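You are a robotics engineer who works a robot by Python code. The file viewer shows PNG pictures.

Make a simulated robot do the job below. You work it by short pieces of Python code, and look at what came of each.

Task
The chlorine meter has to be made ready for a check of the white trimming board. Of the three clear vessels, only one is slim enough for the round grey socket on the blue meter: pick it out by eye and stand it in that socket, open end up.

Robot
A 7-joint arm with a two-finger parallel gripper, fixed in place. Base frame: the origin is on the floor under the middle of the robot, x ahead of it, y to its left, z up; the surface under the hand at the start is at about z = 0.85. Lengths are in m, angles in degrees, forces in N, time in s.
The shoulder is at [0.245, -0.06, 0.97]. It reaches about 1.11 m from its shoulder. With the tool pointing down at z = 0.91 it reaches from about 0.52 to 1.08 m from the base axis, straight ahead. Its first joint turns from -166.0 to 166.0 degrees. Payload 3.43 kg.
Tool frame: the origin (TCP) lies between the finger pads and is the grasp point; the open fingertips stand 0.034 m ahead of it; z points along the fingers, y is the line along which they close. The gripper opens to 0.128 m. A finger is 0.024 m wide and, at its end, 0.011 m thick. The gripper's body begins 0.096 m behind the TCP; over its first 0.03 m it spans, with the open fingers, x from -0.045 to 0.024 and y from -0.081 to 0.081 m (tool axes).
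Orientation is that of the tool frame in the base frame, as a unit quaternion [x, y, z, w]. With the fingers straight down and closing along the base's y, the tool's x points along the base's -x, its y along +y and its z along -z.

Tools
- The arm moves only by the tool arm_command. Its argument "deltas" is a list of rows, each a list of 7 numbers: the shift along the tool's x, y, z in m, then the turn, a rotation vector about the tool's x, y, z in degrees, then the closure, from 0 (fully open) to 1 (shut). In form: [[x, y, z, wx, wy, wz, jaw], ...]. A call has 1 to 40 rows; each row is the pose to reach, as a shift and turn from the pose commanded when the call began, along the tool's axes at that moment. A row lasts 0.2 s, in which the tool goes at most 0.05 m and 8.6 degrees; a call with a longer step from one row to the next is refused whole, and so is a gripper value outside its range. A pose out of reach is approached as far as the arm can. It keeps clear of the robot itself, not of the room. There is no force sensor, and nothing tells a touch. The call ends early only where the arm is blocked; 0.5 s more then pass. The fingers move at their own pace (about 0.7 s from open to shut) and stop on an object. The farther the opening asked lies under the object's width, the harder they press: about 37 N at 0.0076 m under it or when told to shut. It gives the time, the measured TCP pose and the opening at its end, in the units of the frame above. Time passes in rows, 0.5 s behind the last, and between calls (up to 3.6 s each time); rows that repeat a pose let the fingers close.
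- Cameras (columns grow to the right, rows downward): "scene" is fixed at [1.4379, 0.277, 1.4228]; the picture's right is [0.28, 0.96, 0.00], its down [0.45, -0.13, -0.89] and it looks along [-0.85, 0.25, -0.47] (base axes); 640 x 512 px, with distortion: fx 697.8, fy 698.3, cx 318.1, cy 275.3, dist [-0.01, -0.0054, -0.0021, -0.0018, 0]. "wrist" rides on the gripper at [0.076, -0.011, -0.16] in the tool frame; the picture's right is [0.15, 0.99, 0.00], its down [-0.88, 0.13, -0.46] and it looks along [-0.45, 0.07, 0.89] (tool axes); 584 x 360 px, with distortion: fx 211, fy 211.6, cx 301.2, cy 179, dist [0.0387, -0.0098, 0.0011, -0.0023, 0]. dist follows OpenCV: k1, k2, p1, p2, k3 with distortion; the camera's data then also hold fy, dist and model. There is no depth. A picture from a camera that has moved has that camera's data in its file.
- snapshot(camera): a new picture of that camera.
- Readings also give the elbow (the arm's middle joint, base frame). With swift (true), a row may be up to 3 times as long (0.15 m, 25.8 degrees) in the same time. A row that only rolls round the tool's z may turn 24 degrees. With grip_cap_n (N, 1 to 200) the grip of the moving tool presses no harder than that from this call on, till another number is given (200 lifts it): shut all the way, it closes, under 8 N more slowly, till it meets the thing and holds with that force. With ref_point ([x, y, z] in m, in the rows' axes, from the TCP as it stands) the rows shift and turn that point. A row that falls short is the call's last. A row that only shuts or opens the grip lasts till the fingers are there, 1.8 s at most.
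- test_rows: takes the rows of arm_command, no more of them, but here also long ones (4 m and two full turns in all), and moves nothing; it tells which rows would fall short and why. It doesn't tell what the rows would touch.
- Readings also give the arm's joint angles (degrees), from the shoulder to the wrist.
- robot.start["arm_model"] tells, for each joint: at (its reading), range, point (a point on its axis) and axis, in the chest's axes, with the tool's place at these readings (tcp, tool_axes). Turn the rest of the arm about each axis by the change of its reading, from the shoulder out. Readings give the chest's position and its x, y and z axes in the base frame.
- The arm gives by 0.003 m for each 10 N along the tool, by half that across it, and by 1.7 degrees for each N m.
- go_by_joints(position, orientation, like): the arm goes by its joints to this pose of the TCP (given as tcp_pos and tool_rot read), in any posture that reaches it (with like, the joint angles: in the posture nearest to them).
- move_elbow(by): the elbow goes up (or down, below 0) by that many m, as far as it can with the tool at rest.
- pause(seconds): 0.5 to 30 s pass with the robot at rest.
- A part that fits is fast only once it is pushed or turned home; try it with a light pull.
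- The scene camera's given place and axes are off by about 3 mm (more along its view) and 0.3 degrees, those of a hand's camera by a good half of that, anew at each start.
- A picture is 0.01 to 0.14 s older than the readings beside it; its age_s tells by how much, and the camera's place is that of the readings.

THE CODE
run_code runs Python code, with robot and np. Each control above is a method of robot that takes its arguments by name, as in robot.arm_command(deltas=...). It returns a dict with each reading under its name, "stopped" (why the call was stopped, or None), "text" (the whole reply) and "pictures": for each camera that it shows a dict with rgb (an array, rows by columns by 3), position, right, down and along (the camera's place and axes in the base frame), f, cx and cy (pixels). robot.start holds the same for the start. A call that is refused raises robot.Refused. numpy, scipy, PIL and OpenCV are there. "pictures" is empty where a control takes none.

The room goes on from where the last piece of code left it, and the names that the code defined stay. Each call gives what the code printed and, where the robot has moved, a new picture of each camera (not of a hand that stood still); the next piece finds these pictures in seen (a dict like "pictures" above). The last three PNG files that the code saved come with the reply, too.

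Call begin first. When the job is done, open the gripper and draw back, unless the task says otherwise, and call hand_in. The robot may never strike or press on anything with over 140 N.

Request:
begin()

```text
The code runs in /workdir/runs/start0.
time: 0.0
tcp_pos: [0.1962, 0.5442, 1.1751]
tool_rot: [0.002, 1.0, 0.001, -0.001]
finger_gap: 0.1282
joint angles: [-92.5, 22.6, 0.6, 65.5, -25.9, 92.2, 119.2]
elbow: [0.2362, 0.1516, 1.375]
chest position: [0.2586, 0.0011, 0.9671]
chest axes: [[0.9999, 0.0, -0.0136], [0.0, 1.0, 0.0], [0.0136, 0.0, 0.9999]]
at 0 s; pictures: scene, wrist
```

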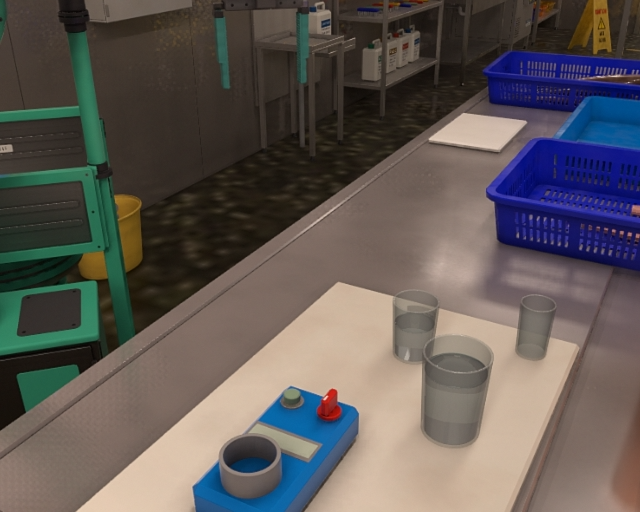

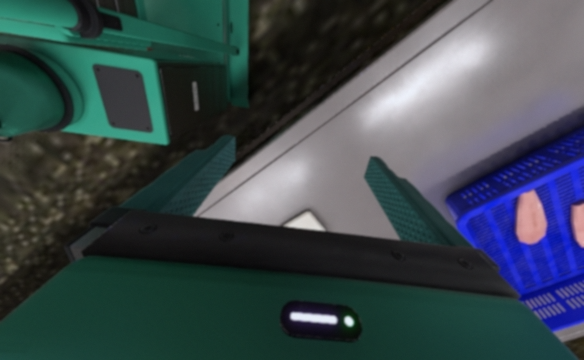

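```python
import numpy as np, cv2
from PIL import Image
s=robot.start
for k,v in s.items():
    if k!='pictures': print(k, v)
for c,p in s['pictures'].items():
    print(c,{k:v for k,v in p.items() if k!='rgb'})
im=s['pictures']['scene']['rgb']
Image.fromarray(im).crop((160,260,620,512)).resize((1840,1008),Image.BICUBIC).save('a.png')
```

```text
stopped None
text time: 0.0
tcp_pos: [0.1962, 0.5442, 1.1751]
tool_rot: [0.002, 1.0, 0.001, -0.001]
finger_gap: 0.1282
joint angles: [-92.5, 22.6, 0.6, 65.5, -25.9, 92.2, 119.2]
elbow: [0.2362, 0.1516, 1.375]
chest position: [0.2586, 0.0011, 0.9671]
chest axes: [[0.9999, 0.0, -0.0136], [0.0, 1.0, 0.0], [0.0136, 0.0, 0.9999]]
time 0.0
tcp_pos [0.1962, 0.5442, 1.1751]
tool_rot [0.002, 1.0, 0.001, -0.001]
finger_gap 0.1282
joint angles [-92.5, 22.6, 0.6, 65.5, -25.9, 92.2, 119.2]
elbow [0.2362, 0.1516, 1.375]
chest position [0.2586, 0.0011, 0.9671]
chest axes [[0.9999, 0.0, -0.0136], [0.0, 1.0, 0.0], [0.0136, 0.0, 0.9999]]
arm_model {'at': [-92.46, 22.57, 0.59, 65.48, -25.93, 92.16, 119.21], 'range': [[-164.0, 164.0], [-84.0, 118.0], [-147.0, 147.0], [2.0, 147.0], [-84.0, 84.0], [-115.0, 115.0], [-172.0, 172.0]], 'point': [[-0.0112, -0.06, -0.1465], [-0.0132, -0.06, 0.0035], [-0.0172, -0.0076, 0.1297], [-0.0283, 0.1529, 0.4083], [-0.0454, 0.4688, 0.4603], [-0.0872, 0.5443, 0.4625], [-0.0854, 0.5443, 0.3925]], 'axis': [[0.0136, 0.0, -0.9999], [-0.999, -0.043, -0.0136], [-0.0291, 0.3834, 0.9231], [-0.9986, -0.0525, -0.0097], [0.0079, 0.0338, -0.9994], [-0.8749, -0.4837, -0.0233], [0.0262, 0.0007, -0.9997]], 'slides': [False, False, False, False, False, False, False], 'tcp': [-0.0806, 0.5444, 0.2116], 'tool_axes': [[-0.9996, 0.005, -0.0262], [0.005, 1.0, 0.0009], [0.0262, 0.0007, -0.9997]]}
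scene {'position': array([1.4379, 0.277 , 1.4228]), 'right': array([0.2807, 0.9598, 0.    ]), 'down': array([ 0.4468, -0.1307, -0.885 ]), 'along': array([-0.8495,  0.2484, -0.4655]), 'f': 697.8, 'cx': 318.1, 'cy': 275.3, 'fy': 698.3, 'dist': array([-0.01  , -0.0054, -0.0021, -0.0018,  0.    ]), 'model': 'radial', 'age_s': 0.031}
wrist {'position': array([0.1202, 0.533 , 1.3354]), 'right': array([-1.425e-01,  9.898e-01,  6.000e-04]), 'down': array([0.8815, 0.1265, 0.4551]), 'along': array([ 0.4503,  0.0653, -0.8905]), 'f': 211.0, 'cx': 301.2, 'cy': 179.0, 'fy': 211.6, 'dist': array([ 0.0387, -0.0098,  0.0011, -0.0023,  0.    ]), 'model': 'radial', 'age_s': 0.018}
at 0 s; pictures: a.png
```

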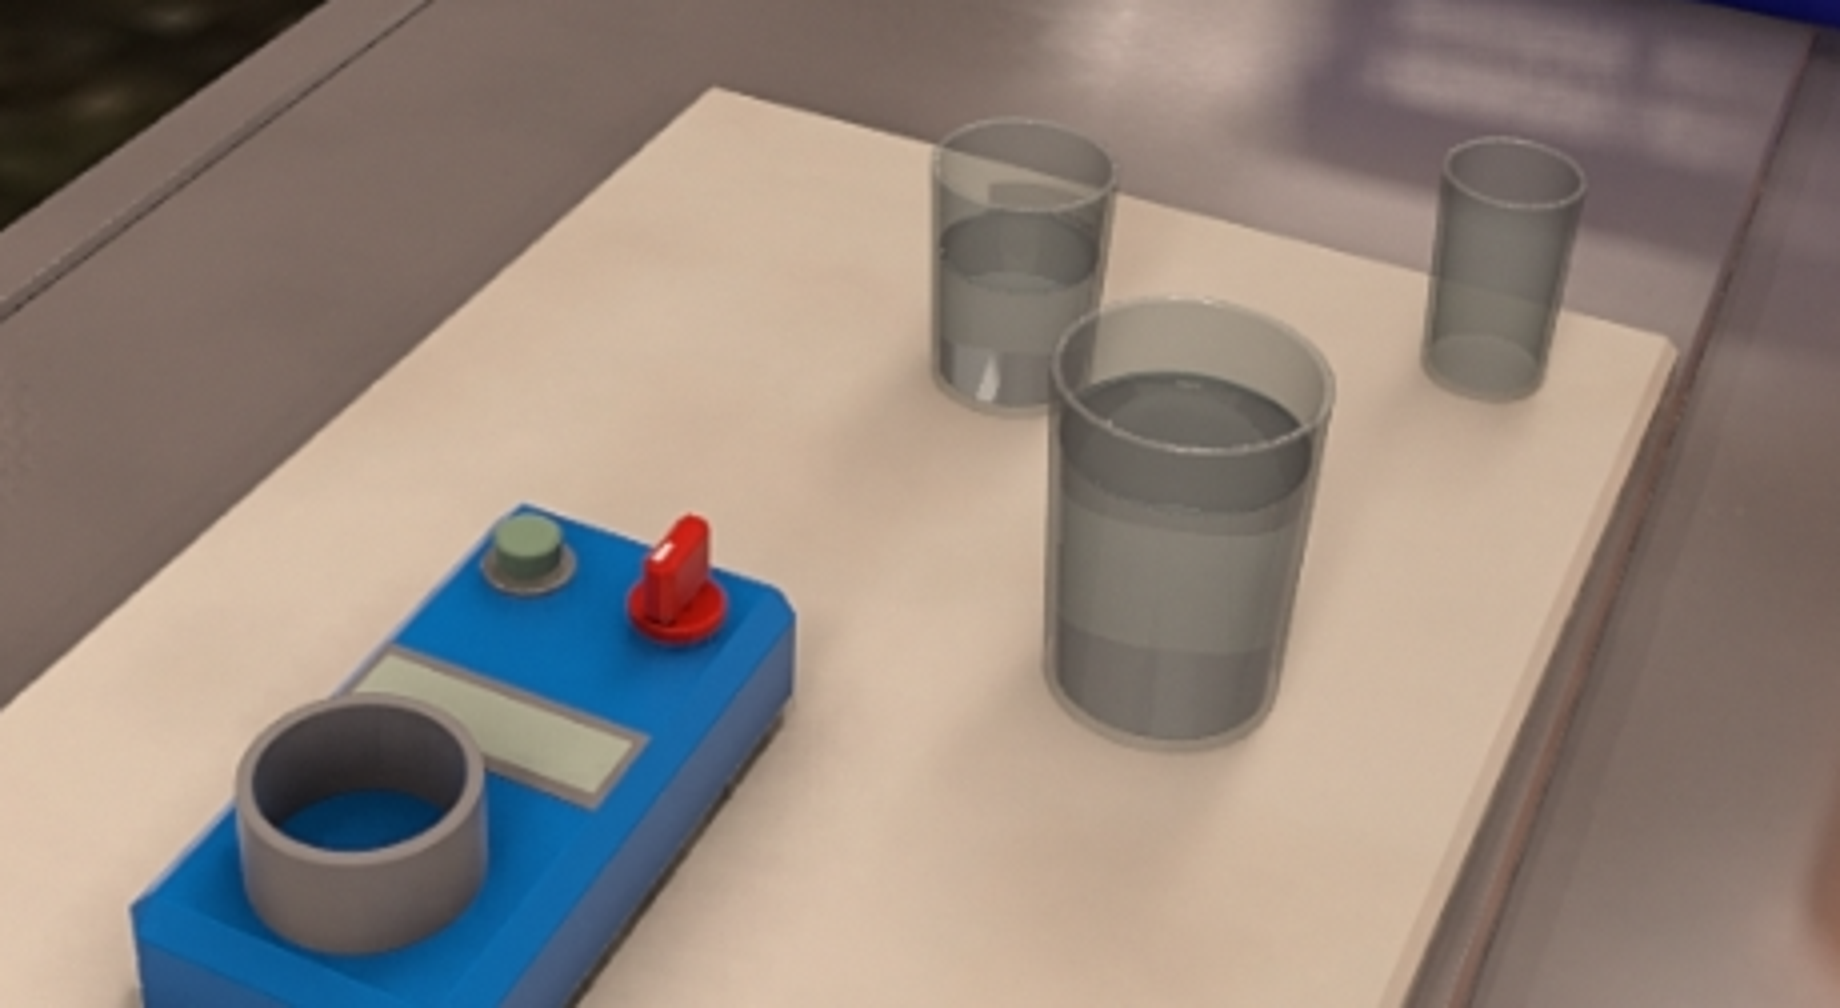

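```python
from scipy.spatial.transform import Rotation as R
def K(p): return np.array([[p['f'],0,p['cx']],[0,p['fy'],p['cy']],[0,0,1.]])
def Rc(p): return np.array([p['right'],p['down'],p['along']])
def ray(p,uv):
    n=cv2.undistortPoints(np.array([[uv]],float),K(p),np.array(p['dist'],float))[0,0]
    d=Rc(p).T@np.array([n[0],n[1],1.]); return d/np.linalg.norm(d)
def onz(p,uv,z):
    d=ray(p,uv); o=np.array(p['position']); return o+d*(z-o[2])/d[2]
def proj(p,X):
    X=np.atleast_2d(X); Xc=(X-np.array(p['position']))@Rc(p).T
    return cv2.projectPoints(Xc,np.zeros(3),np.zeros(3),K(p),np.array(p['dist'],float))[0][:,0]
S0=s['pictures']['scene']; W0=s['pictures']['wrist']
def c(u,v): return (160+u/4-0.375,260+v/4-0.375)
for z in (0.85,0.865):
    print(z)
    for n,uv in dict(vial=c(1484,366),vl=c(1422,366),vr=c(1547,366),mid=c(1015,372),big=c(1162,672),bc1=c(714,88),bc2=c(1668,338),mcorner=c(790,710)).items():
        print(n,onz(S0,uv,z).round(4))
for z in (0.89,0.9,0.92,0.93):
    print(z,'sock',onz(S0,c(361,779),z).round(4),np.linalg.norm(onz(S0,c(237,779),z)-onz(S0,c(485,779),z)))
for z in (0.92,0.93,0.94,0.95):
    print(z,'vialtop',onz(S0,c(1514,173),z).round(4),np.linalg.norm(onz(S0,c(1441,173),z)-onz(S0,c(1587,173),z)))
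print(onz(W0,(309,210),0.865))
```

```text
0.85
vial [0.7092 0.8145 0.85  ]
vl [0.7028 0.7927 0.85  ]
vr [0.7158 0.8367 0.85  ]
mid [0.664  0.6481 0.85  ]
big [0.831  0.6263 0.85  ]
bc1 [0.4249 0.6094 0.85  ]
bc2 [0.7124 0.8904 0.85  ]
mcorner [0.8148 0.5091 0.85  ]
0.865
vial [0.7283 0.8004 0.865 ]
vl [0.722  0.7792 0.865 ]
vr [0.7347 0.822  0.865 ]
mid [0.6843 0.6384 0.865 ]
big [0.8469 0.6172 0.865 ]
bc1 [0.4515 0.6007 0.865 ]
bc2 [0.7314 0.8743 0.865 ]
mcorner [0.8311 0.503  0.865 ]
0.89 sock [0.8519 0.37   0.89  ] 0.06838753466070976
0.9 sock [0.8629 0.3683 0.9   ] 0.06710398483599675
0.92 sock [0.8849 0.3648 0.92  ] 0.06453688518657072
0.93 sock [0.8959 0.363  0.93  ] 0.06325333536185768
0.92 vialtop [0.6919 0.826  0.92  ] 0.05283730515617229
0.93 vialtop [0.7067 0.8151 0.93  ] 0.05178644387621646
0.94 vialtop [0.7215 0.8042 0.94  ] 0.05073558259626085
0.95 vialtop [0.7364 0.7932 0.95  ] 0.04968472131630513
[0.4479377  0.60175107 0.865     ]
at 0 s; pictures: none, as the robot has not moved
```

```python
from scipy.optimize import least_squares
AM=s['arm_model']; CP=np.array(s['chest position']); CA=np.array(s['chest axes']).T
q0=np.array(AM['at']); RG=np.array(AM['range']); PT=np.array(AM['point']); AX=np.array(AM['axis']); AX/=np.linalg.norm(AX,axis=1)[:,None]
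def fk(q,full=False):
    Rm=np.eye(3); t=np.zeros(3); pts=[]
    for i in range(7):
        pts.append(CP+CA@(Rm@PT[i]+t))
        Ri=R.from_rotvec(AX[i]*np.radians(q[i]-q0[i])).as_matrix()
        t=Rm@(PT[i]-Ri@PT[i])+t; Rm=Rm@Ri
    p=CP+CA@(Rm@np.array(AM['tcp'])+t); Rt=CA@Rm@np.array(AM['tool_axes']).T
    return (p,Rt,np.array(pts)) if full else (p,Rt)
print(fk(q0,True))
def ori(az,tilt,camup=True):
    a=np.radians(az);t=np.radians(tilt)
    h=np.array([np.cos(a),np.sin(a),0]); z=h*np.sin(t)+np.array([0,0,-np.cos(t)])
    x=h*np.cos(t)+np.array([0,0,np.sin(t)])
    if not camup: x=-x
    return np.array([x,np.cross(z,x),z]).T
def ik(p,Rt,qi,w=0.0005):
    def f(q):
        pp,RR=fk(q); return np.r_[(pp-p)*100,R.from_matrix(RR@Rt.T).as_rotvec()*30,(q-qi)*w]
    r=least_squares(f,np.clip(qi,RG[:,0]+3,RG[:,1]-3),bounds=(RG[:,0]+2,RG[:,1]-2))
    return r.x,np.linalg.norm(r.fun[:6])
for cu in (True,False):
  for az in (40,60):
    for tilt in (40,50,60):
        for P in ([0.728,0.80,0.925],[0.87,0.367,0.96]):
            best=None
            for j7 in (-120,0,120):
                q,e=ik(np.array(P),ori(az,tilt,cu),np.array([-55,50,0,50,0,20,j7]))
                if best is None or e<best[1]-1e-3: best=(q,e)
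            print(cu,az,tilt,P,best[0].round(0),round(best[1],2))
```

```text
(array([0.18088582, 0.5455    , 1.179775  ]), array([[-9.9985636e-01,  5.0117400e-03,  1.2601460e-02],
       [ 5.0000000e-03,  1.0000000e+00,  7.0000000e-04],
       [-1.2602820e-02,  8.3191000e-04, -9.9995635e-01]]), array([[ 0.24540872, -0.0589    ,  0.82076697],
       [ 0.24544892, -0.0589    ,  0.97077917],
       [ 0.24316564, -0.0065    ,  1.09702095],
       [ 0.23585571,  0.154     ,  1.37574405],
       [ 0.21946462,  0.4699    ,  1.42797141],
       [ 0.17769872,  0.5454    ,  1.43073967],
       [ 0.17854654,  0.5454    ,  1.36072219]]))
True 40 40 [0.728, 0.8, 0.925] [ -70.   66.  -23.   32.   -6.   46. -148.] 0.0
True 40 40 [0.87, 0.367, 0.96] [ -64.   36.  -52.   98.  -35.   10. -170.] 0.0
True 40 50 [0.728, 0.8, 0.925] [ -75.   61.  -23.   49.    4.   27. -152.] 0.0
True 40 50 [0.87, 0.367, 0.96] [ -71.   40.  -63.  105.  -40.   -7. -170.] 0.0
True 40 60 [0.728, 0.8, 0.925] [ -77.   59.  -22.   59.   11.   12. -153.] 0.0
True 40 60 [0.87, 0.367, 0.96] [ -75.   45.  -70.  110.  -44.  -24. -170.] 0.0
True 60 40 [0.728, 0.8, 0.925] [ -64.   63.  -18.   38.  -19.   38. -160.] 0.0
True 60 40 [0.87, 0.367, 0.96] [ -7.  32.  28.  95.  -7.  21. 151.] 0.0
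True 60 50 [0.728, 0.8, 0.925] [ -68.   57.  -19.   54.  -13.   18. -165.] 0.0
True 60 50 [0.87, 0.367, 0.96] [ -9.  31.  20. 101. -18.   7. 151.] 0.0
True 60 60 [0.728, 0.8, 0.925] [ -69.   55.  -19.   64.   -9.    1. -167.] 0.0
True 60 60 [0.87, 0.367, 0.96] [ -8.  32.  17. 106. -26.  -6. 148.] 0.0
False 40 40 [0.728, 0.8, 0.925] [-67.  72.   6.  18.  35.  48.  -8.] 0.0
False 40 40 [0.87, 0.367, 0.96] [-25.  27.  10.  99.  -0.  14.  -7.] 0.0
False 40 50 [0.728, 0.8, 0.925] [-59.  66.  39.  37.  49.  11. -23.] 0.0
False 40 50 [0.87, 0.367, 0.96] [-27.  26.   6. 106.  -4.  -2.  -7.] 0.0
False 40 60 [0.728, 0.8, 0.925] [-55.  63.  38.  52.  44.  -5. -14.] 0.0
False 40 60 [0.87, 0.367, 0.96] [-27.  27.   4. 112.  -7. -18.  -8.] 0.0
False 60 40 [0.728, 0.8, 0.925] [-56.  67.  37.  28.  41.  34. -41.] 0.0
False 60 40 [0.87, 0.367, 0.96] [-16.  30.  13.  95. -16.  20. -24.] 0.0
False 60 50 [0.728, 0.8, 0.925] [-47.  61.  42.  52.  30.  13. -31.] 0.0
False 60 50 [0.87, 0.367, 0.96] [-16.  30.   9. 101. -24.   6. -26.] 0.0
False 60 60 [0.728, 0.8, 0.925] [-44.  60.  42.  63.  23.  -3. -27.] 0.0
False 60 60 [0.87, 0.367, 0.96] [-14.  31.   8. 106. -31.  -7. -30.] 0.0
at 0 s; pictures: none, as the robot has not moved
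```

```python
print(proj(S0,[[0.1962,0.5442-0.0695,1.141],[0.1962,0.5442+0.0695,1.141]]))
def quat(M): return R.from_matrix(M).as_quat().tolist()
P=np.array([0.62,0.58,1.16]); M=ori(45,35)
q,e=ik(P,M,np.array([-70,40,-20,70,0,30,-150])); print(q.round(0),e)
r=robot.go_by_joints(position=P.tolist(),orientation=quat(M),like=q.tolist())
print(r['text']); print(fk(np.array(r['joint angles']))[0])
```

```text
[[228.2164076   87.77277278]
 [304.04902658  82.93213831]]
[ -80.   21.  -24.   78.    0.   48. -165.] 1.7030740552389998e-05
time: 7.6
tcp_pos: [0.6208, 0.5799, 1.1593]
tool_rot: [0.882, 0.364, 0.276, -0.117]
finger_gap: 0.1282
joint angles: [-82.3, 20.5, -24.6, 78.6, 2.0, 48.3, -165.3]
elbow: [0.2898, 0.1322, 1.3836]
chest position: [0.2587, 0.0011, 0.9671]
chest axes: [[0.9999, 0.0, -0.0137], [0.0, 1.0, -0.0001], [0.0137, 0.0001, 0.9999]]
[0.60453833 0.58083459 1.16996261]
at 8 s; pictures: scene, wrist
```

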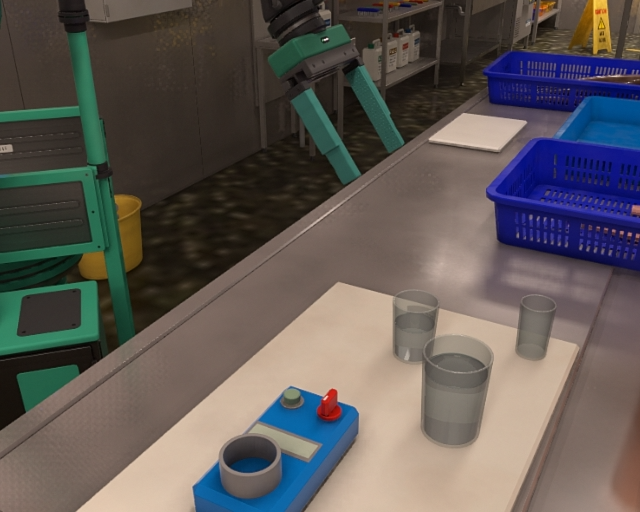

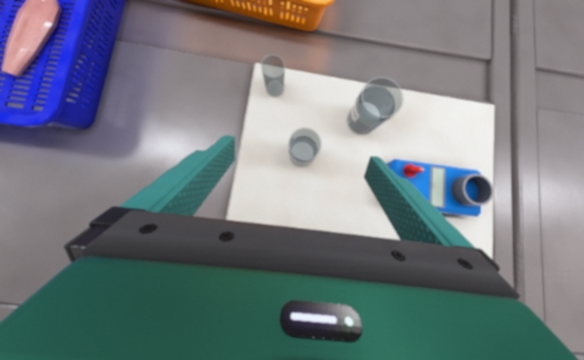

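```python
cur={'p':np.array(r['tcp_pos']),'M':R.from_quat(r['tool_rot']).as_matrix(),'jaw':0.0}
cur['p']=P.copy(); cur['M']=M.copy()
V={'s0':S0,'w1':seen['wrist'],'s1':seen['scene']}
def rows_to(p,M,jaw=None,step=0.025,astep=5,hold=1):
    jaw=cur['jaw'] if jaw is None else jaw
    d=cur['M'].T@(np.array(p)-cur['p']); w=R.from_matrix(cur['M'].T@M).as_rotvec(degrees=True)
    n=int(max(1,np.ceil(np.linalg.norm(d)/step),np.ceil(np.linalg.norm(w)/astep)))
    fr=[(i+1)/n for i in range(n)]+[1]*hold
    return [list(map(float,np.r_[d*f,w*f,jaw])) for f in fr]
def move(p,M=None,jaw=None,step=0.025,astep=5,hold=1,**kw):
    M=cur['M'] if M is None else M
    rows=rows_to(p,M,jaw,step,astep,hold)
    r=robot.arm_command(deltas=rows,**kw)
    cur['p']=np.array(p,float); cur['M']=M.copy(); cur['jaw']=rows[-1][6]
    Mm=R.from_quat(r['tool_rot']).as_matrix()
    print('tcp',r['tcp_pos'],'err',(np.array(r['tcp_pos'])-p).round(4),'aerr',R.from_matrix(Mm@M.T).as_rotvec(degrees=True).round(2),'gap',r['finger_gap'],'q',r['joint angles'],'stopped',r['stopped'])
    return r
def test(p,M):
    print(robot.test_rows(deltas=rows_to(p,M,hold=0))['text'])
def up(p,box,k,name):
    im=Image.fromarray(p['rgb']).crop(box); im.resize((im.width*k,im.height*k),Image.BICUBIC).save(name)
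test(np.array([0.84,0.34,1.06]),ori(20,30))
up(V['w1'],(220,30,520,240),5,'a.png')
```

```text
every row is in reach
at 8 s; pictures: scene, wrist, a.png
```

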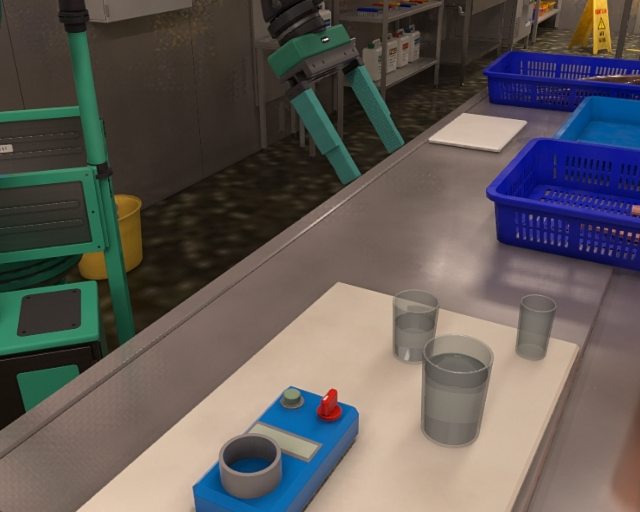

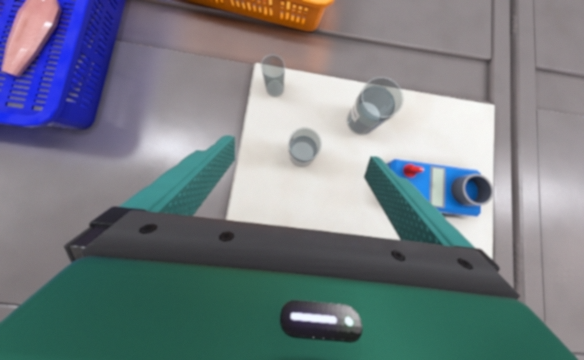

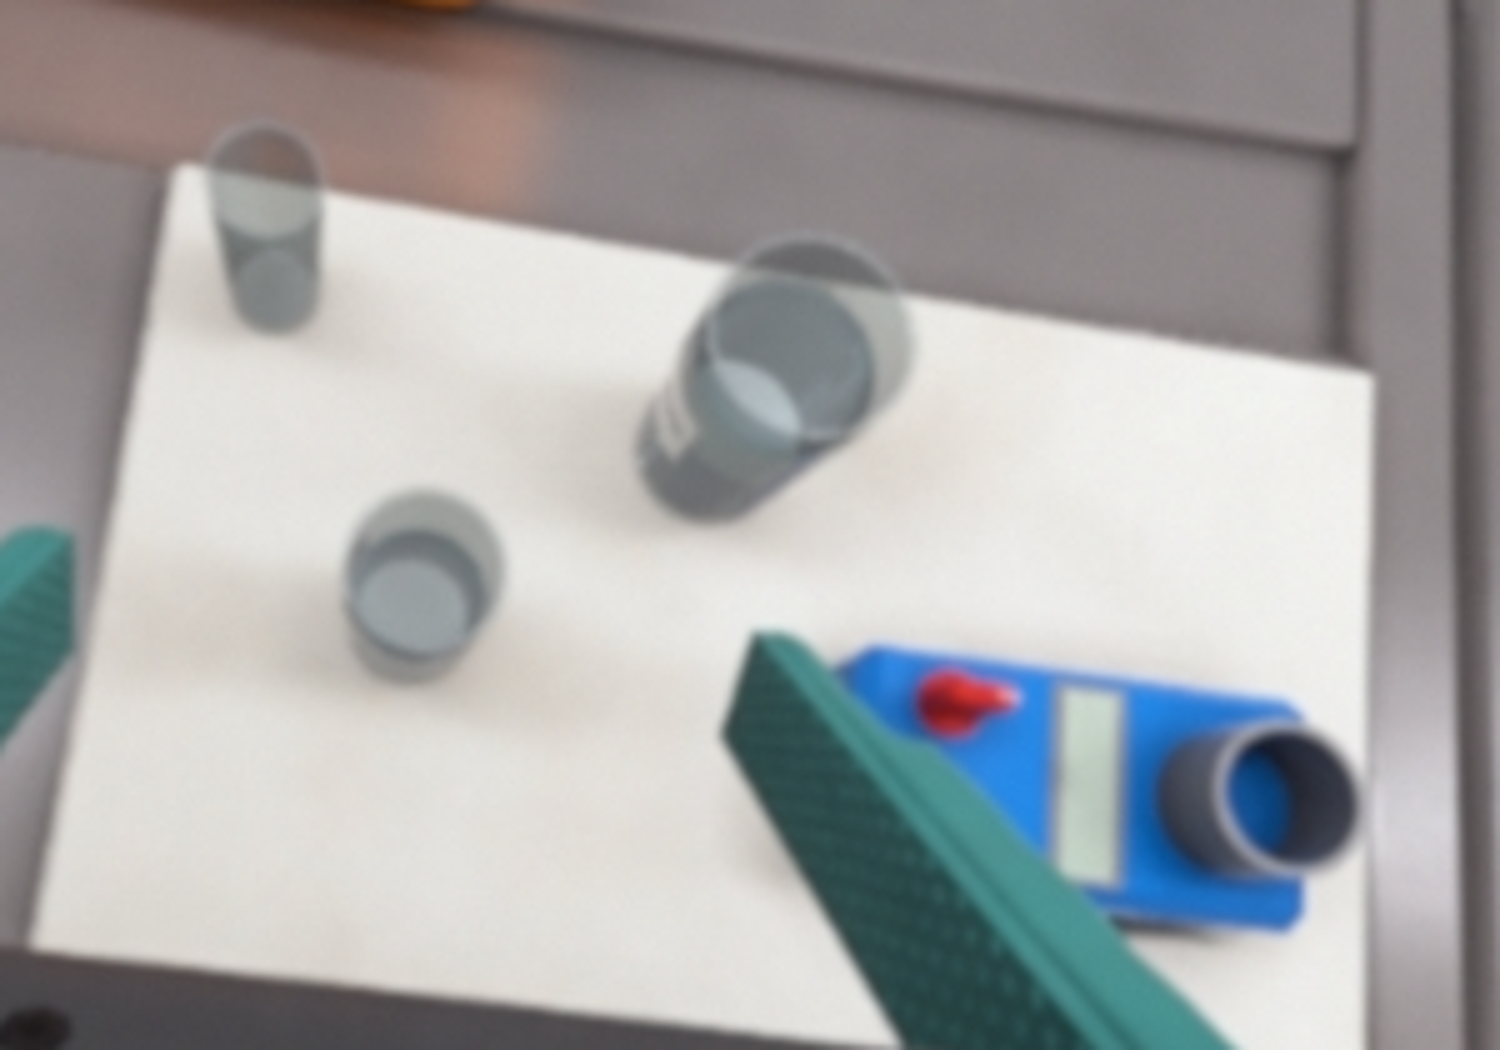

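```python
def tri(obs):
    A=np.zeros((3,3));b=np.zeros(3)
    for p,uv in obs:
        d=ray(p,uv);Q=np.eye(3)-np.outer(d,d);A+=Q;b+=Q@np.array(p['position'])
    X=np.linalg.solve(A,b); return X.round(4),[(proj(p,X)[0]-uv).round(1) for p,uv in obs]
cw=lambda u,v:(220+u/5-0.4,30+v/5-0.4)
print('sock',tri([(S0,c(361,779)),(V['w1'],cw(1288,798))]))
print('vtop',tri([(S0,c(1514,173)),(V['w1'],cw(266,178))]))
print('vbot',tri([(S0,c(1484,366)),(V['w1'],cw(274,290))]))
print('bc2',tri([(S0,c(1668,338)),(V['w1'],cw(178,166))]))
print('bigtop',tri([(S0,c(1194,374)),(V['w1'],cw(810,335))]))
print('midtop',tri([(S0,c(1024,165)),(V['w1'],cw(424,570))]))
r=move([0.85,0.32,1.06],ori(20,35))
V['w2']=r['pictures']['wrist']; V['s2']=r['pictures']['scene']
```

```text
sock (array([0.9102, 0.3617, 0.9425]), [array([0.9, 0.1]), array([0.3, 0.5])])
vtop (array([0.739 , 0.7927, 0.9523]), [array([ 0.9, -0.6]), array([0.3, 0.8])])
vbot (array([0.739 , 0.7941, 0.8738]), [array([ 0.9, -0.5]), array([0.2, 0.7])])
bc2 (array([0.7402, 0.868 , 0.8724]), [array([ 0.7, -0.5]), array([0.2, 0.6])])
bigtop (array([0.8535, 0.6144, 0.9791]), [array([ 1.3, -0.4]), array([0.2, 0.9])])
midtop (array([0.6916, 0.6343, 0.9547]), [array([ 1.3, -0.3]), array([0.3, 1. ])])
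tcp [0.8499, 0.3195, 1.0591] err [-0.0001 -0.0005 -0.0009] aerr [-0.1   0.14 -0.22] gap 0.1282 q [-61.7, 19.3, -33.0, 96.0, -2.8, 32.6, -164.3] stopped None
Traceback (most recent call last):
  File "code6", line 15, in <module>
    V['w2']=r['pictures']['wrist']; V['s2']=r['pictures']['scene']
            ~~~~~~~~~~~~~^^^^^^^^^
KeyError: 'wrist'
at 11 s; pictures: scene, wrist
```

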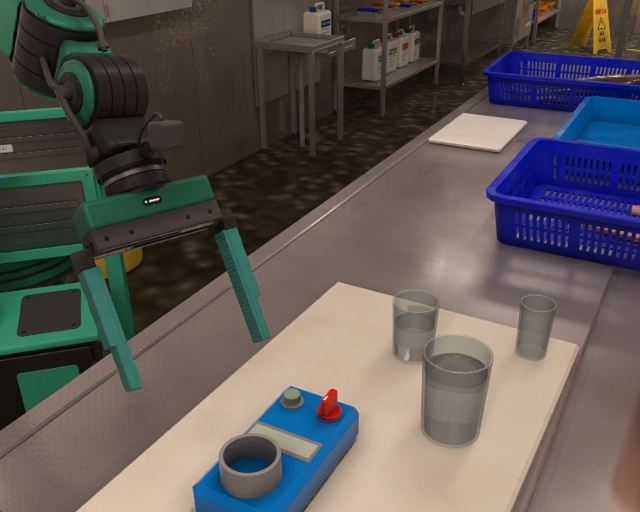

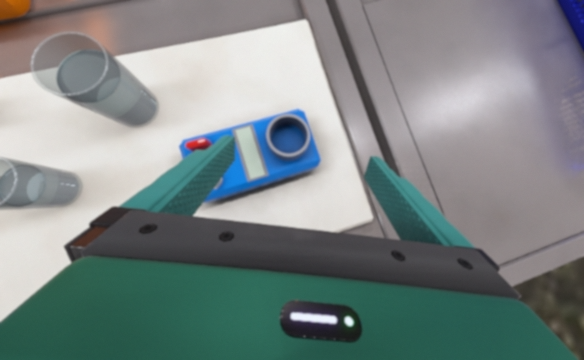

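```python
V['w2']=seen['wrist']; V['s2']=seen['scene']
def snap(cam='wrist'): return robot.snapshot(camera=cam)['pictures'][cam]
r=move([0.90,0.345,1.01],ori(20,35),hold=3)
V['w3']=snap()
r=move([0.86,0.345,1.0],ori(20,55),hold=3)
V['w4']=snap()
Xs=np.array([0.9102,0.3617,0.9425])
tiles=[]
for k in ('w2','w3','w4'):
    u,v=proj(V[k],Xs)[0]; box=(int(u)-50,int(v)-50,int(u)+50,int(v)+50); print(k,box)
    tiles.append(np.array(Image.fromarray(V[k]['rgb']).crop(box).resize((600,600),Image.BICUBIC)))
Image.fromarray(np.hstack(tiles)).save('a.png')
```

```text
tcp [0.8991, 0.3451, 1.0089] err [-0.0009  0.0001 -0.0011] aerr [0.05 0.13 0.08] gap 0.1282 q [-56.2, 28.1, -31.1, 90.1, -7.6, 29.7, -161.6] stopped None
tcp [0.8579, 0.3443, 0.9993] err [-0.0021 -0.0007 -0.0007] aerr [-0.1   0.19  0.1 ] gap 0.1282 q [-66.5, 22.7, -32.1, 111.0, 6.6, -3.2, -160.7] stopped None
w2 (237, 85, 337, 185)
w3 (237, 117, 337, 217)
w4 (251, 105, 351, 205)
at 15 s; pictures: scene, wrist, a.png
```

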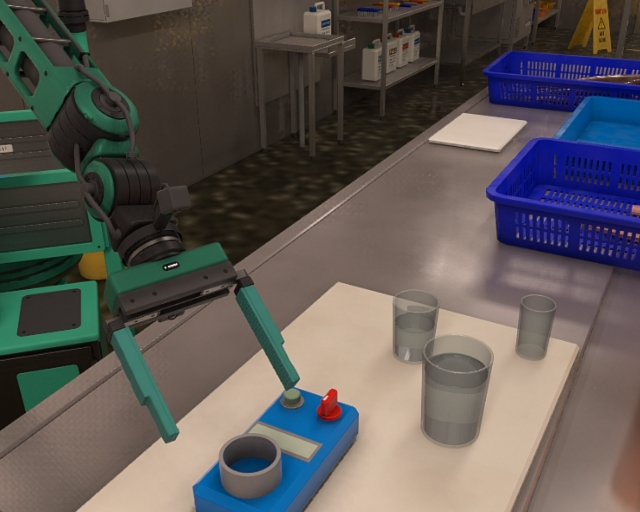

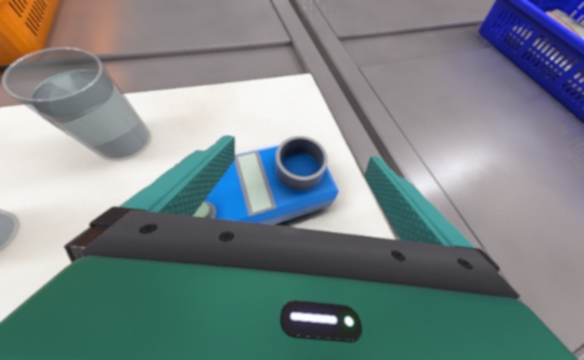

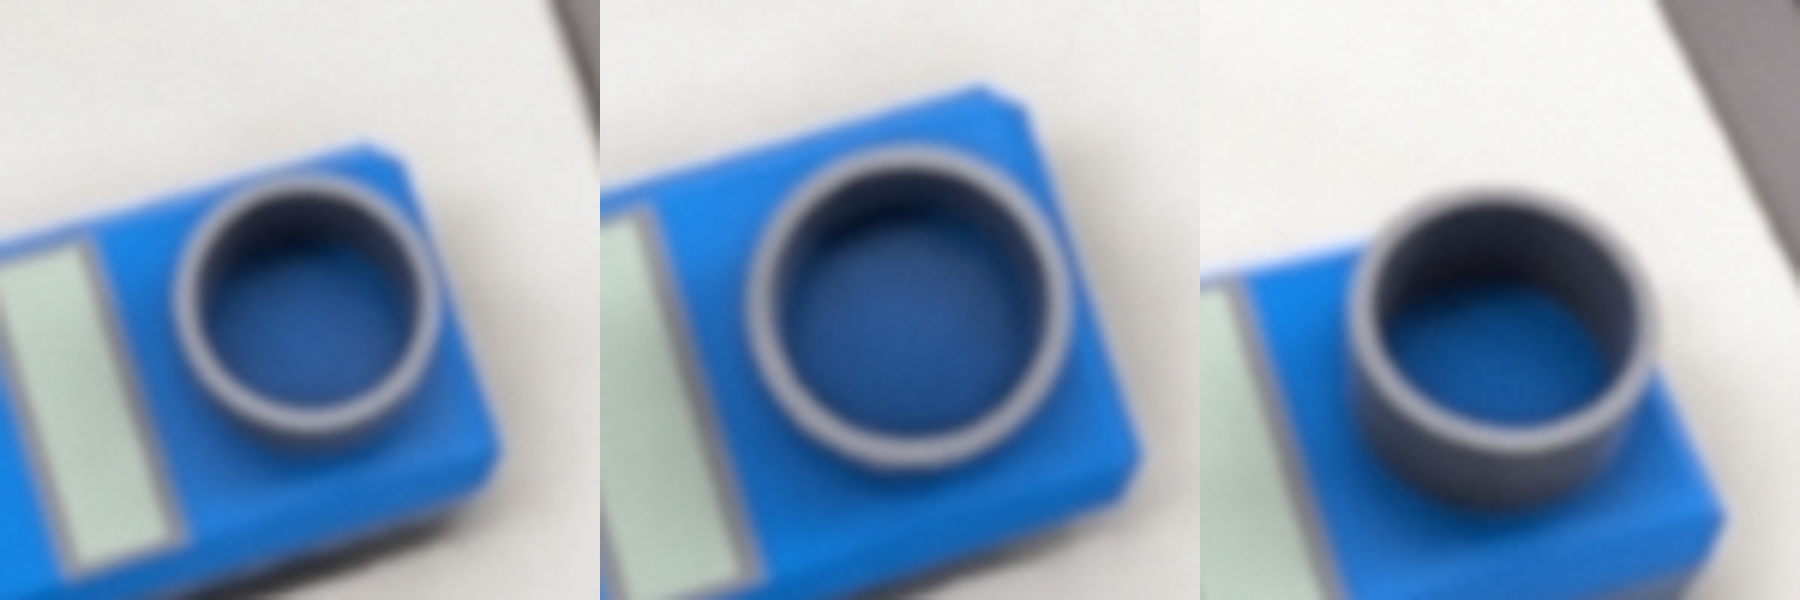

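```python
from scipy.ndimage import map_coordinates
def circ(C,r,n=72):
    a=np.linspace(0,2*np.pi,n,endpoint=False); return np.array(C)+r*np.c_[np.cos(a),np.sin(a),0*a]
def ridge(p,C,r,dr=0.005,ch=0,n=48):
    img=p['rgb'][...,ch].astype(float); out=[]
    rs=np.linspace(r-dr,r+dr,41)
    uv=np.array([proj(p,circ(C,x,n)) for x in rs])
    val=map_coordinates(img,[uv[...,1],uv[...,0]],order=3)
    for j in range(n):
        v=val[:,j]; i=np.argmax(v)
        if 5<i<35 and v[i]-max(v[0],v[-1])>25: out.append(uv[i,j])
    return np.array(out)
def fitc(obs,x0,fixz=None):
    def f(x):
        res=[]
        for p,uvs in obs:
            z=x[2] if fixz is None else fixz
            for uv in uvs:
                X=onz(p,uv,z); res.append((np.hypot(*(X[:2]-x[:2]))-x[3])*1000)
        return np.array(res)
    rr=least_squares(f,x0,loss='soft_l1',f_scale=0.5,x_scale=0.001); return rr.x.round(4),np.std(rr.fun).round(2)
obs=[(V[k],ridge(V[k],Xs+[0,-0.001,0],0.029)) for k in ('w1','w2','w3','w4')]
print([len(o[1]) for o in obs])
x,e=fitc(obs,np.r_[Xs,0.029]); print(x,e)
for o in obs: print(fitc([o],x,fixz=x[2]))
os_=(S0,ridge(S0,Xs,0.029)); print(len(os_[1]),fitc([os_],x,fixz=x[2]))
def overlay(p,curves,center,half=50,k=6):
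    u,v=proj(p,center)[0]; box=(int(u)-half,int(v)-half,int(u)+half,int(v)+half)
    im=np.array(Image.fromarray(p['rgb']).crop(box).resize((2*half*k,2*half*k),Image.BICUBIC))
    for cv in curves:
        for q in proj(p,cv):
            cv2.circle(im,(int(round((q[0]-box[0]+.5)*k-.5)),int(round((q[1]-box[1]+.5)*k-.5))),1,(255,0,0),-1)
    return im
C=x[:3]
cs=[circ(C,0.027),circ(C,0.031),circ(C-[0,0,0.035],0.031),circ(C-[0,0,0.035],0.027)]
Image.fromarray(np.hstack([overlay(V[k],cs,C) for k in ('w1','w4','s0')])).save('a.png')
```

```text
[23, 39, 47, 23]
[0.9117 0.3617 0.9418 0.0291] 0.63
(array([0.9119, 0.3621, 0.9418, 0.0289]), np.float64(0.14))
(array([0.9126, 0.3622, 0.9418, 0.0292]), np.float64(0.11))
(array([0.9114, 0.3615, 0.9416, 0.029 ]), np.float64(0.11))
(array([0.9098, 0.3615, 0.9413, 0.0287]), np.float64(0.12))
23 (array([0.9072, 0.3612, 0.9418, 0.0288]), np.float64(0.61))
at 15 s; pictures: a.png
```

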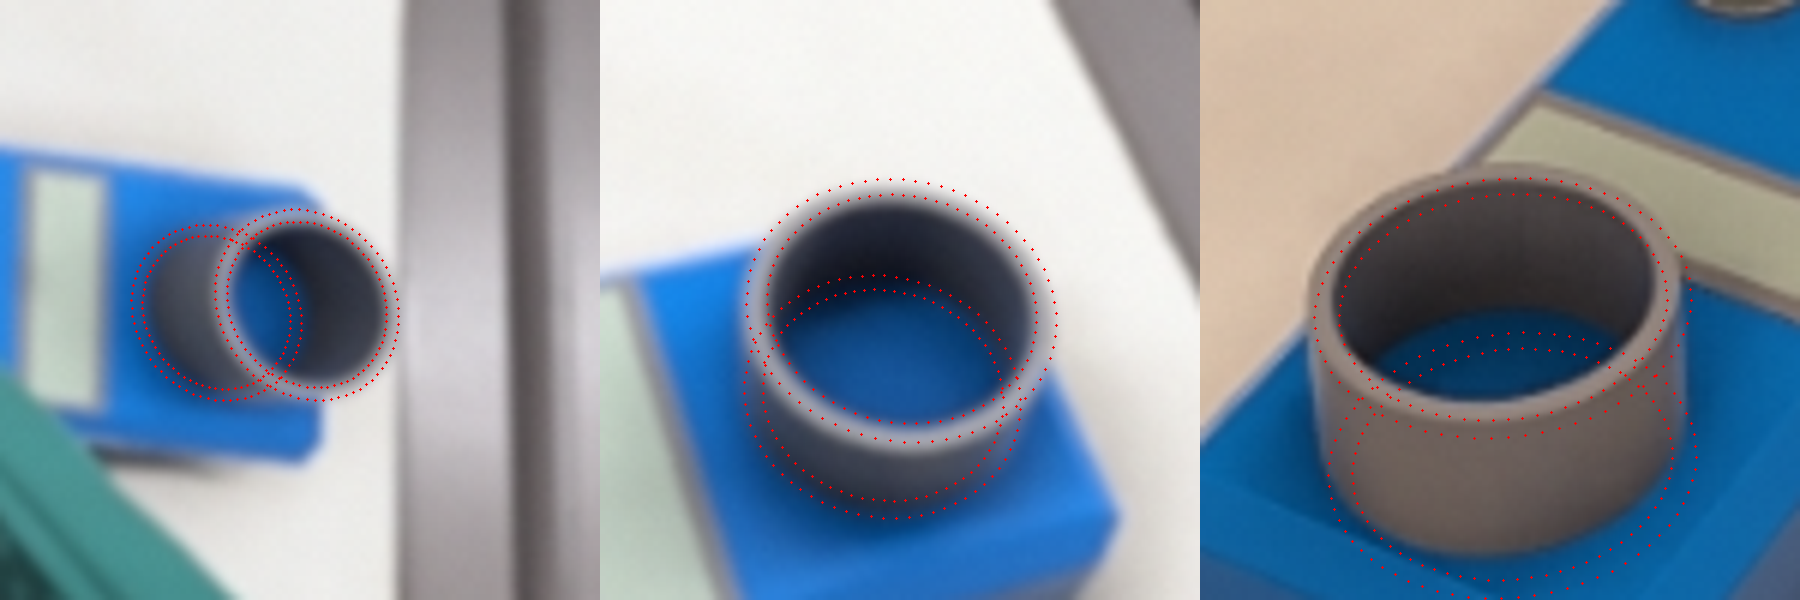

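```python
SOCK=np.array([0.9115,0.3617,0.943])
r=move([0.83,0.36,1.10],ori(20,45))
test(np.array([0.70,0.745,1.08]),ori(48,45))
r=move([0.70,0.745,1.08],ori(48,45),hold=3)
V['w5']=snap()
```

```text
tcp [0.8307, 0.36, 1.1003] err [0.0007 0.     0.0003] aerr [ 0.31 -0.1   0.07] gap 0.1282 q [-68.5, 15.9, -31.4, 98.7, 7.6, 24.1, -164.5] stopped None
every row is in reach
tcp [0.7001, 0.7435, 1.08] err [ 0.0001 -0.0015  0.    ] aerr [-0.18  0.16 -0.25] gap 0.1282 q [-75.0, 44.1, -24.0, 54.7, -6.0, 39.0, -158.4] stopped None
at 22 s; pictures: scene, wrist
```

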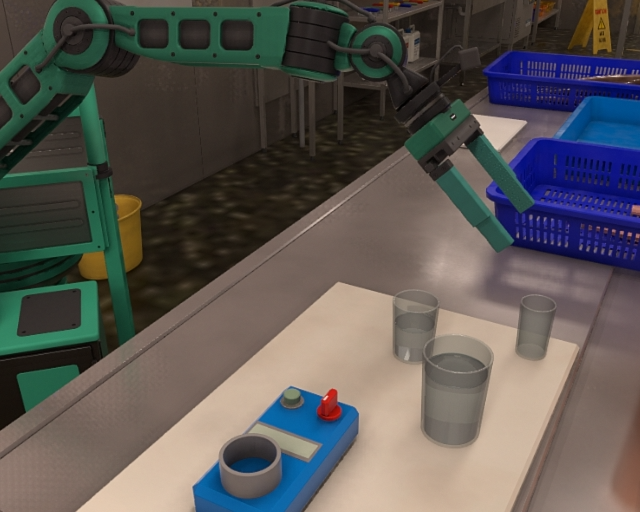

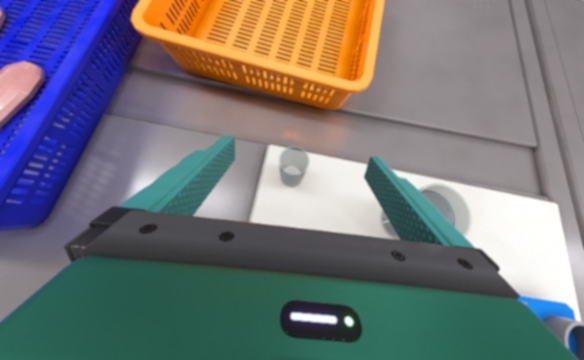

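```python
r=move([0.712,0.766,1.005],ori(45,45),hold=3)
V['w6']=snap(); V['s6']=snap('scene')
VT=np.array([0.7395,0.793,0.952])
cs=[circ(VT,0.024,36),circ(VT-[0,0,0.079],0.022,36)]
Image.fromarray(np.vstack([np.hstack([overlay(V[k],cc,VT-[0,0,0.03],half=40 if k!='s0' else 50,k=5 if k=='s0' else 6)[:480,:480] for k in ('w1','w5','w6','s0')]) for cc in ([],cs)])).save('a.png')
```

```text
tcp [0.7118, 0.7655, 1.0059] err [-0.0002 -0.0005  0.0009] aerr [-0.03  0.18  0.07] gap 0.1282 q [-75.2, 50.2, -24.4, 54.2, -3.7, 34.6, -155.4] stopped None
at 23 s; pictures: scene, wrist, a.png
```

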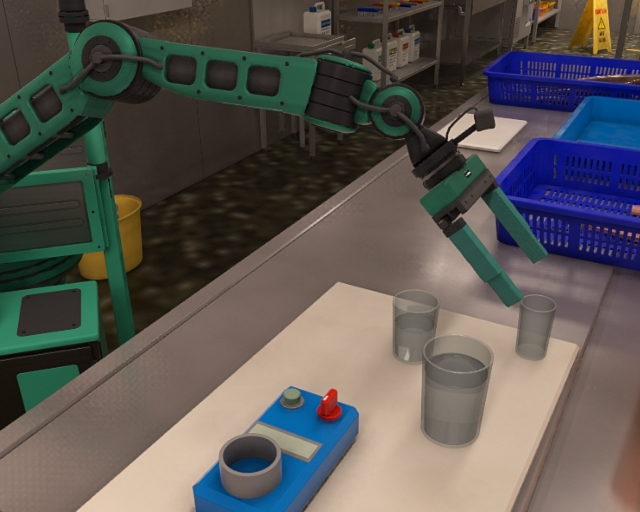

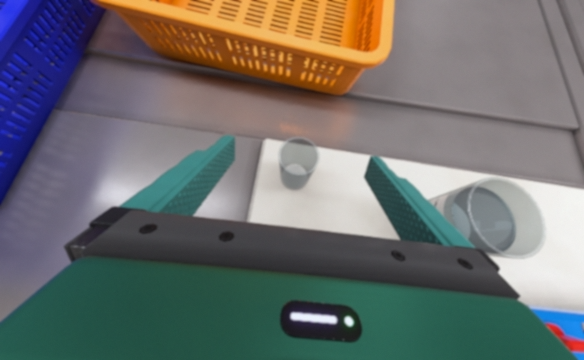

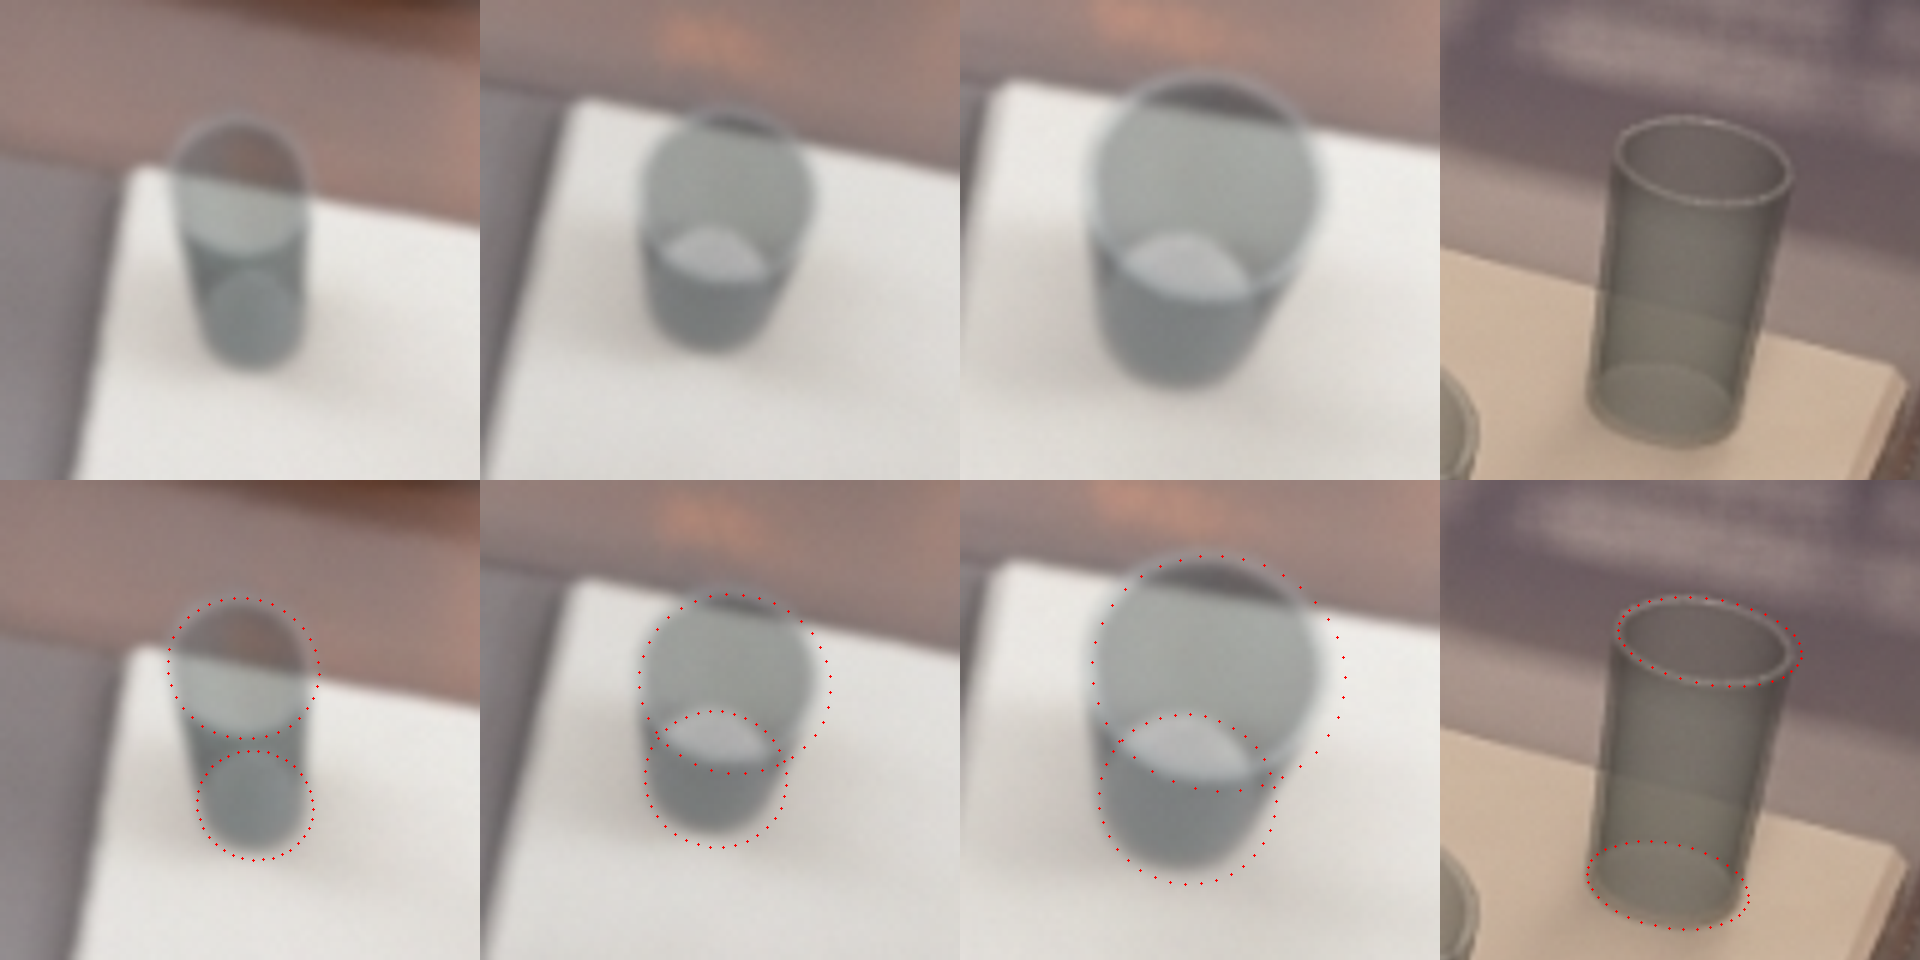

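```python
u,v=proj(V['w6'],VT)[0]
VT2=onz(V['w6'],(u-2,v-1.4),0.952); print(VT2)
u,v=proj(V['w5'],VT)[0]
print(onz(V['w5'],(u-1.3,v-1.3),0.952))
Mg=ori(45,45)
G=np.array([VT2[0],VT2[1],0.9375])-0.012*Mg[:,2]; print(G)
r=move(G+[-0.008,-0.008,0.05],Mg,jaw=0.35,hold=3)
r=move(G,Mg,step=0.01,hold=3)
V['w7']=snap(); V['s7']=snap('scene')
a=np.array(Image.fromarray(V['w7']['rgb']).crop((220,90,380,250)).resize((800,800),Image.BICUBIC))
b=np.array(Image.fromarray(V['s7']['rgb']).crop((380,180,580,380)).resize((800,800),Image.BICUBIC))
Image.fromarray(np.hstack([a,b])).save('a.png')
```

```text
[0.73875028 0.79566    0.952     ]
[0.73907071 0.79575627 0.952     ]
[0.73275028 0.78966    0.94598528]
tcp [0.7241, 0.7817, 0.9956] err [-0.0007  0.     -0.0004] aerr [ 0.09  0.12 -0.14] gap 0.083 q [-73.4, 54.0, -23.7, 47.7, -4.2, 36.9, -154.5] stopped None
tcp [0.7333, 0.7901, 0.9451] err [ 0.0005  0.0004 -0.0009] aerr [-0.07  0.22 -0.2 ] gap 0.083 q [-73.0, 57.6, -23.7, 47.8, -4.3, 33.3, -153.6] stopped None
at 26 s; pictures: scene, wrist, a.png
```

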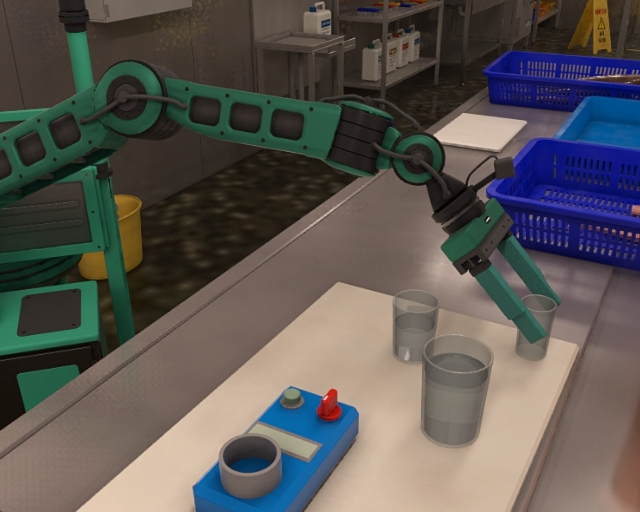

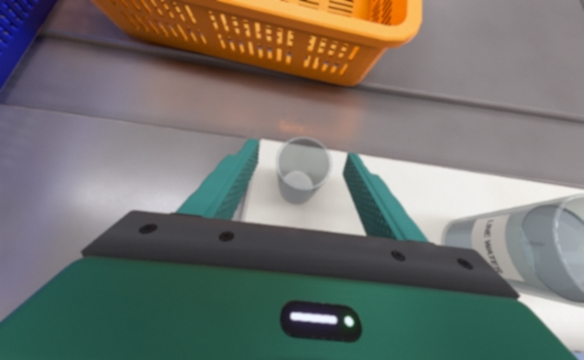

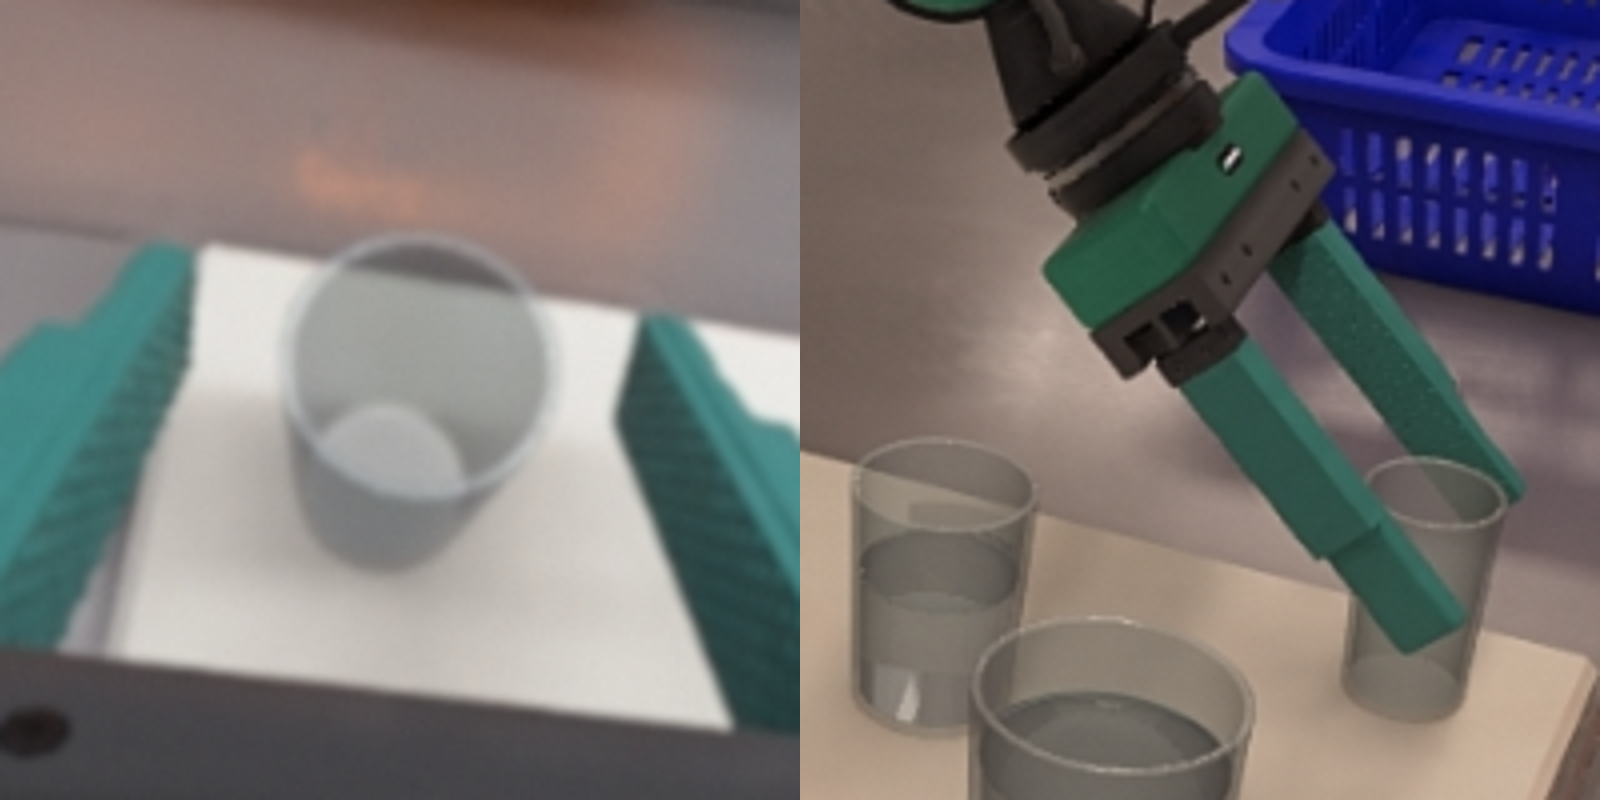

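```python
r=move(G,Mg,jaw=1.0,hold=9,grip_cap_n=14)
rg=r
V['w8']=snap(); V['s8']=snap('scene')
def pair(w,sv,sbox,name='a.png'):
    a=np.array(Image.fromarray(w['rgb']).crop((220,90,380,250)).resize((800,800),Image.BICUBIC))
    b=np.array(Image.fromarray(sv['rgb']).crop(sbox).resize((800,800),Image.BICUBIC))
    Image.fromarray(np.hstack([a,b])).save(name)
pair(V['w8'],V['s8'],(380,180,580,380))
```

```text
tcp [0.7327, 0.791, 0.9469] err [-0.0001  0.0013  0.0009] aerr [ 0.23 -0.21 -0.15] gap 0.0462 q [-73.4, 57.4, -24.2, 48.5, -4.1, 32.6, -153.5] stopped None
at 31 s; pictures: scene, wrist, a.png
```

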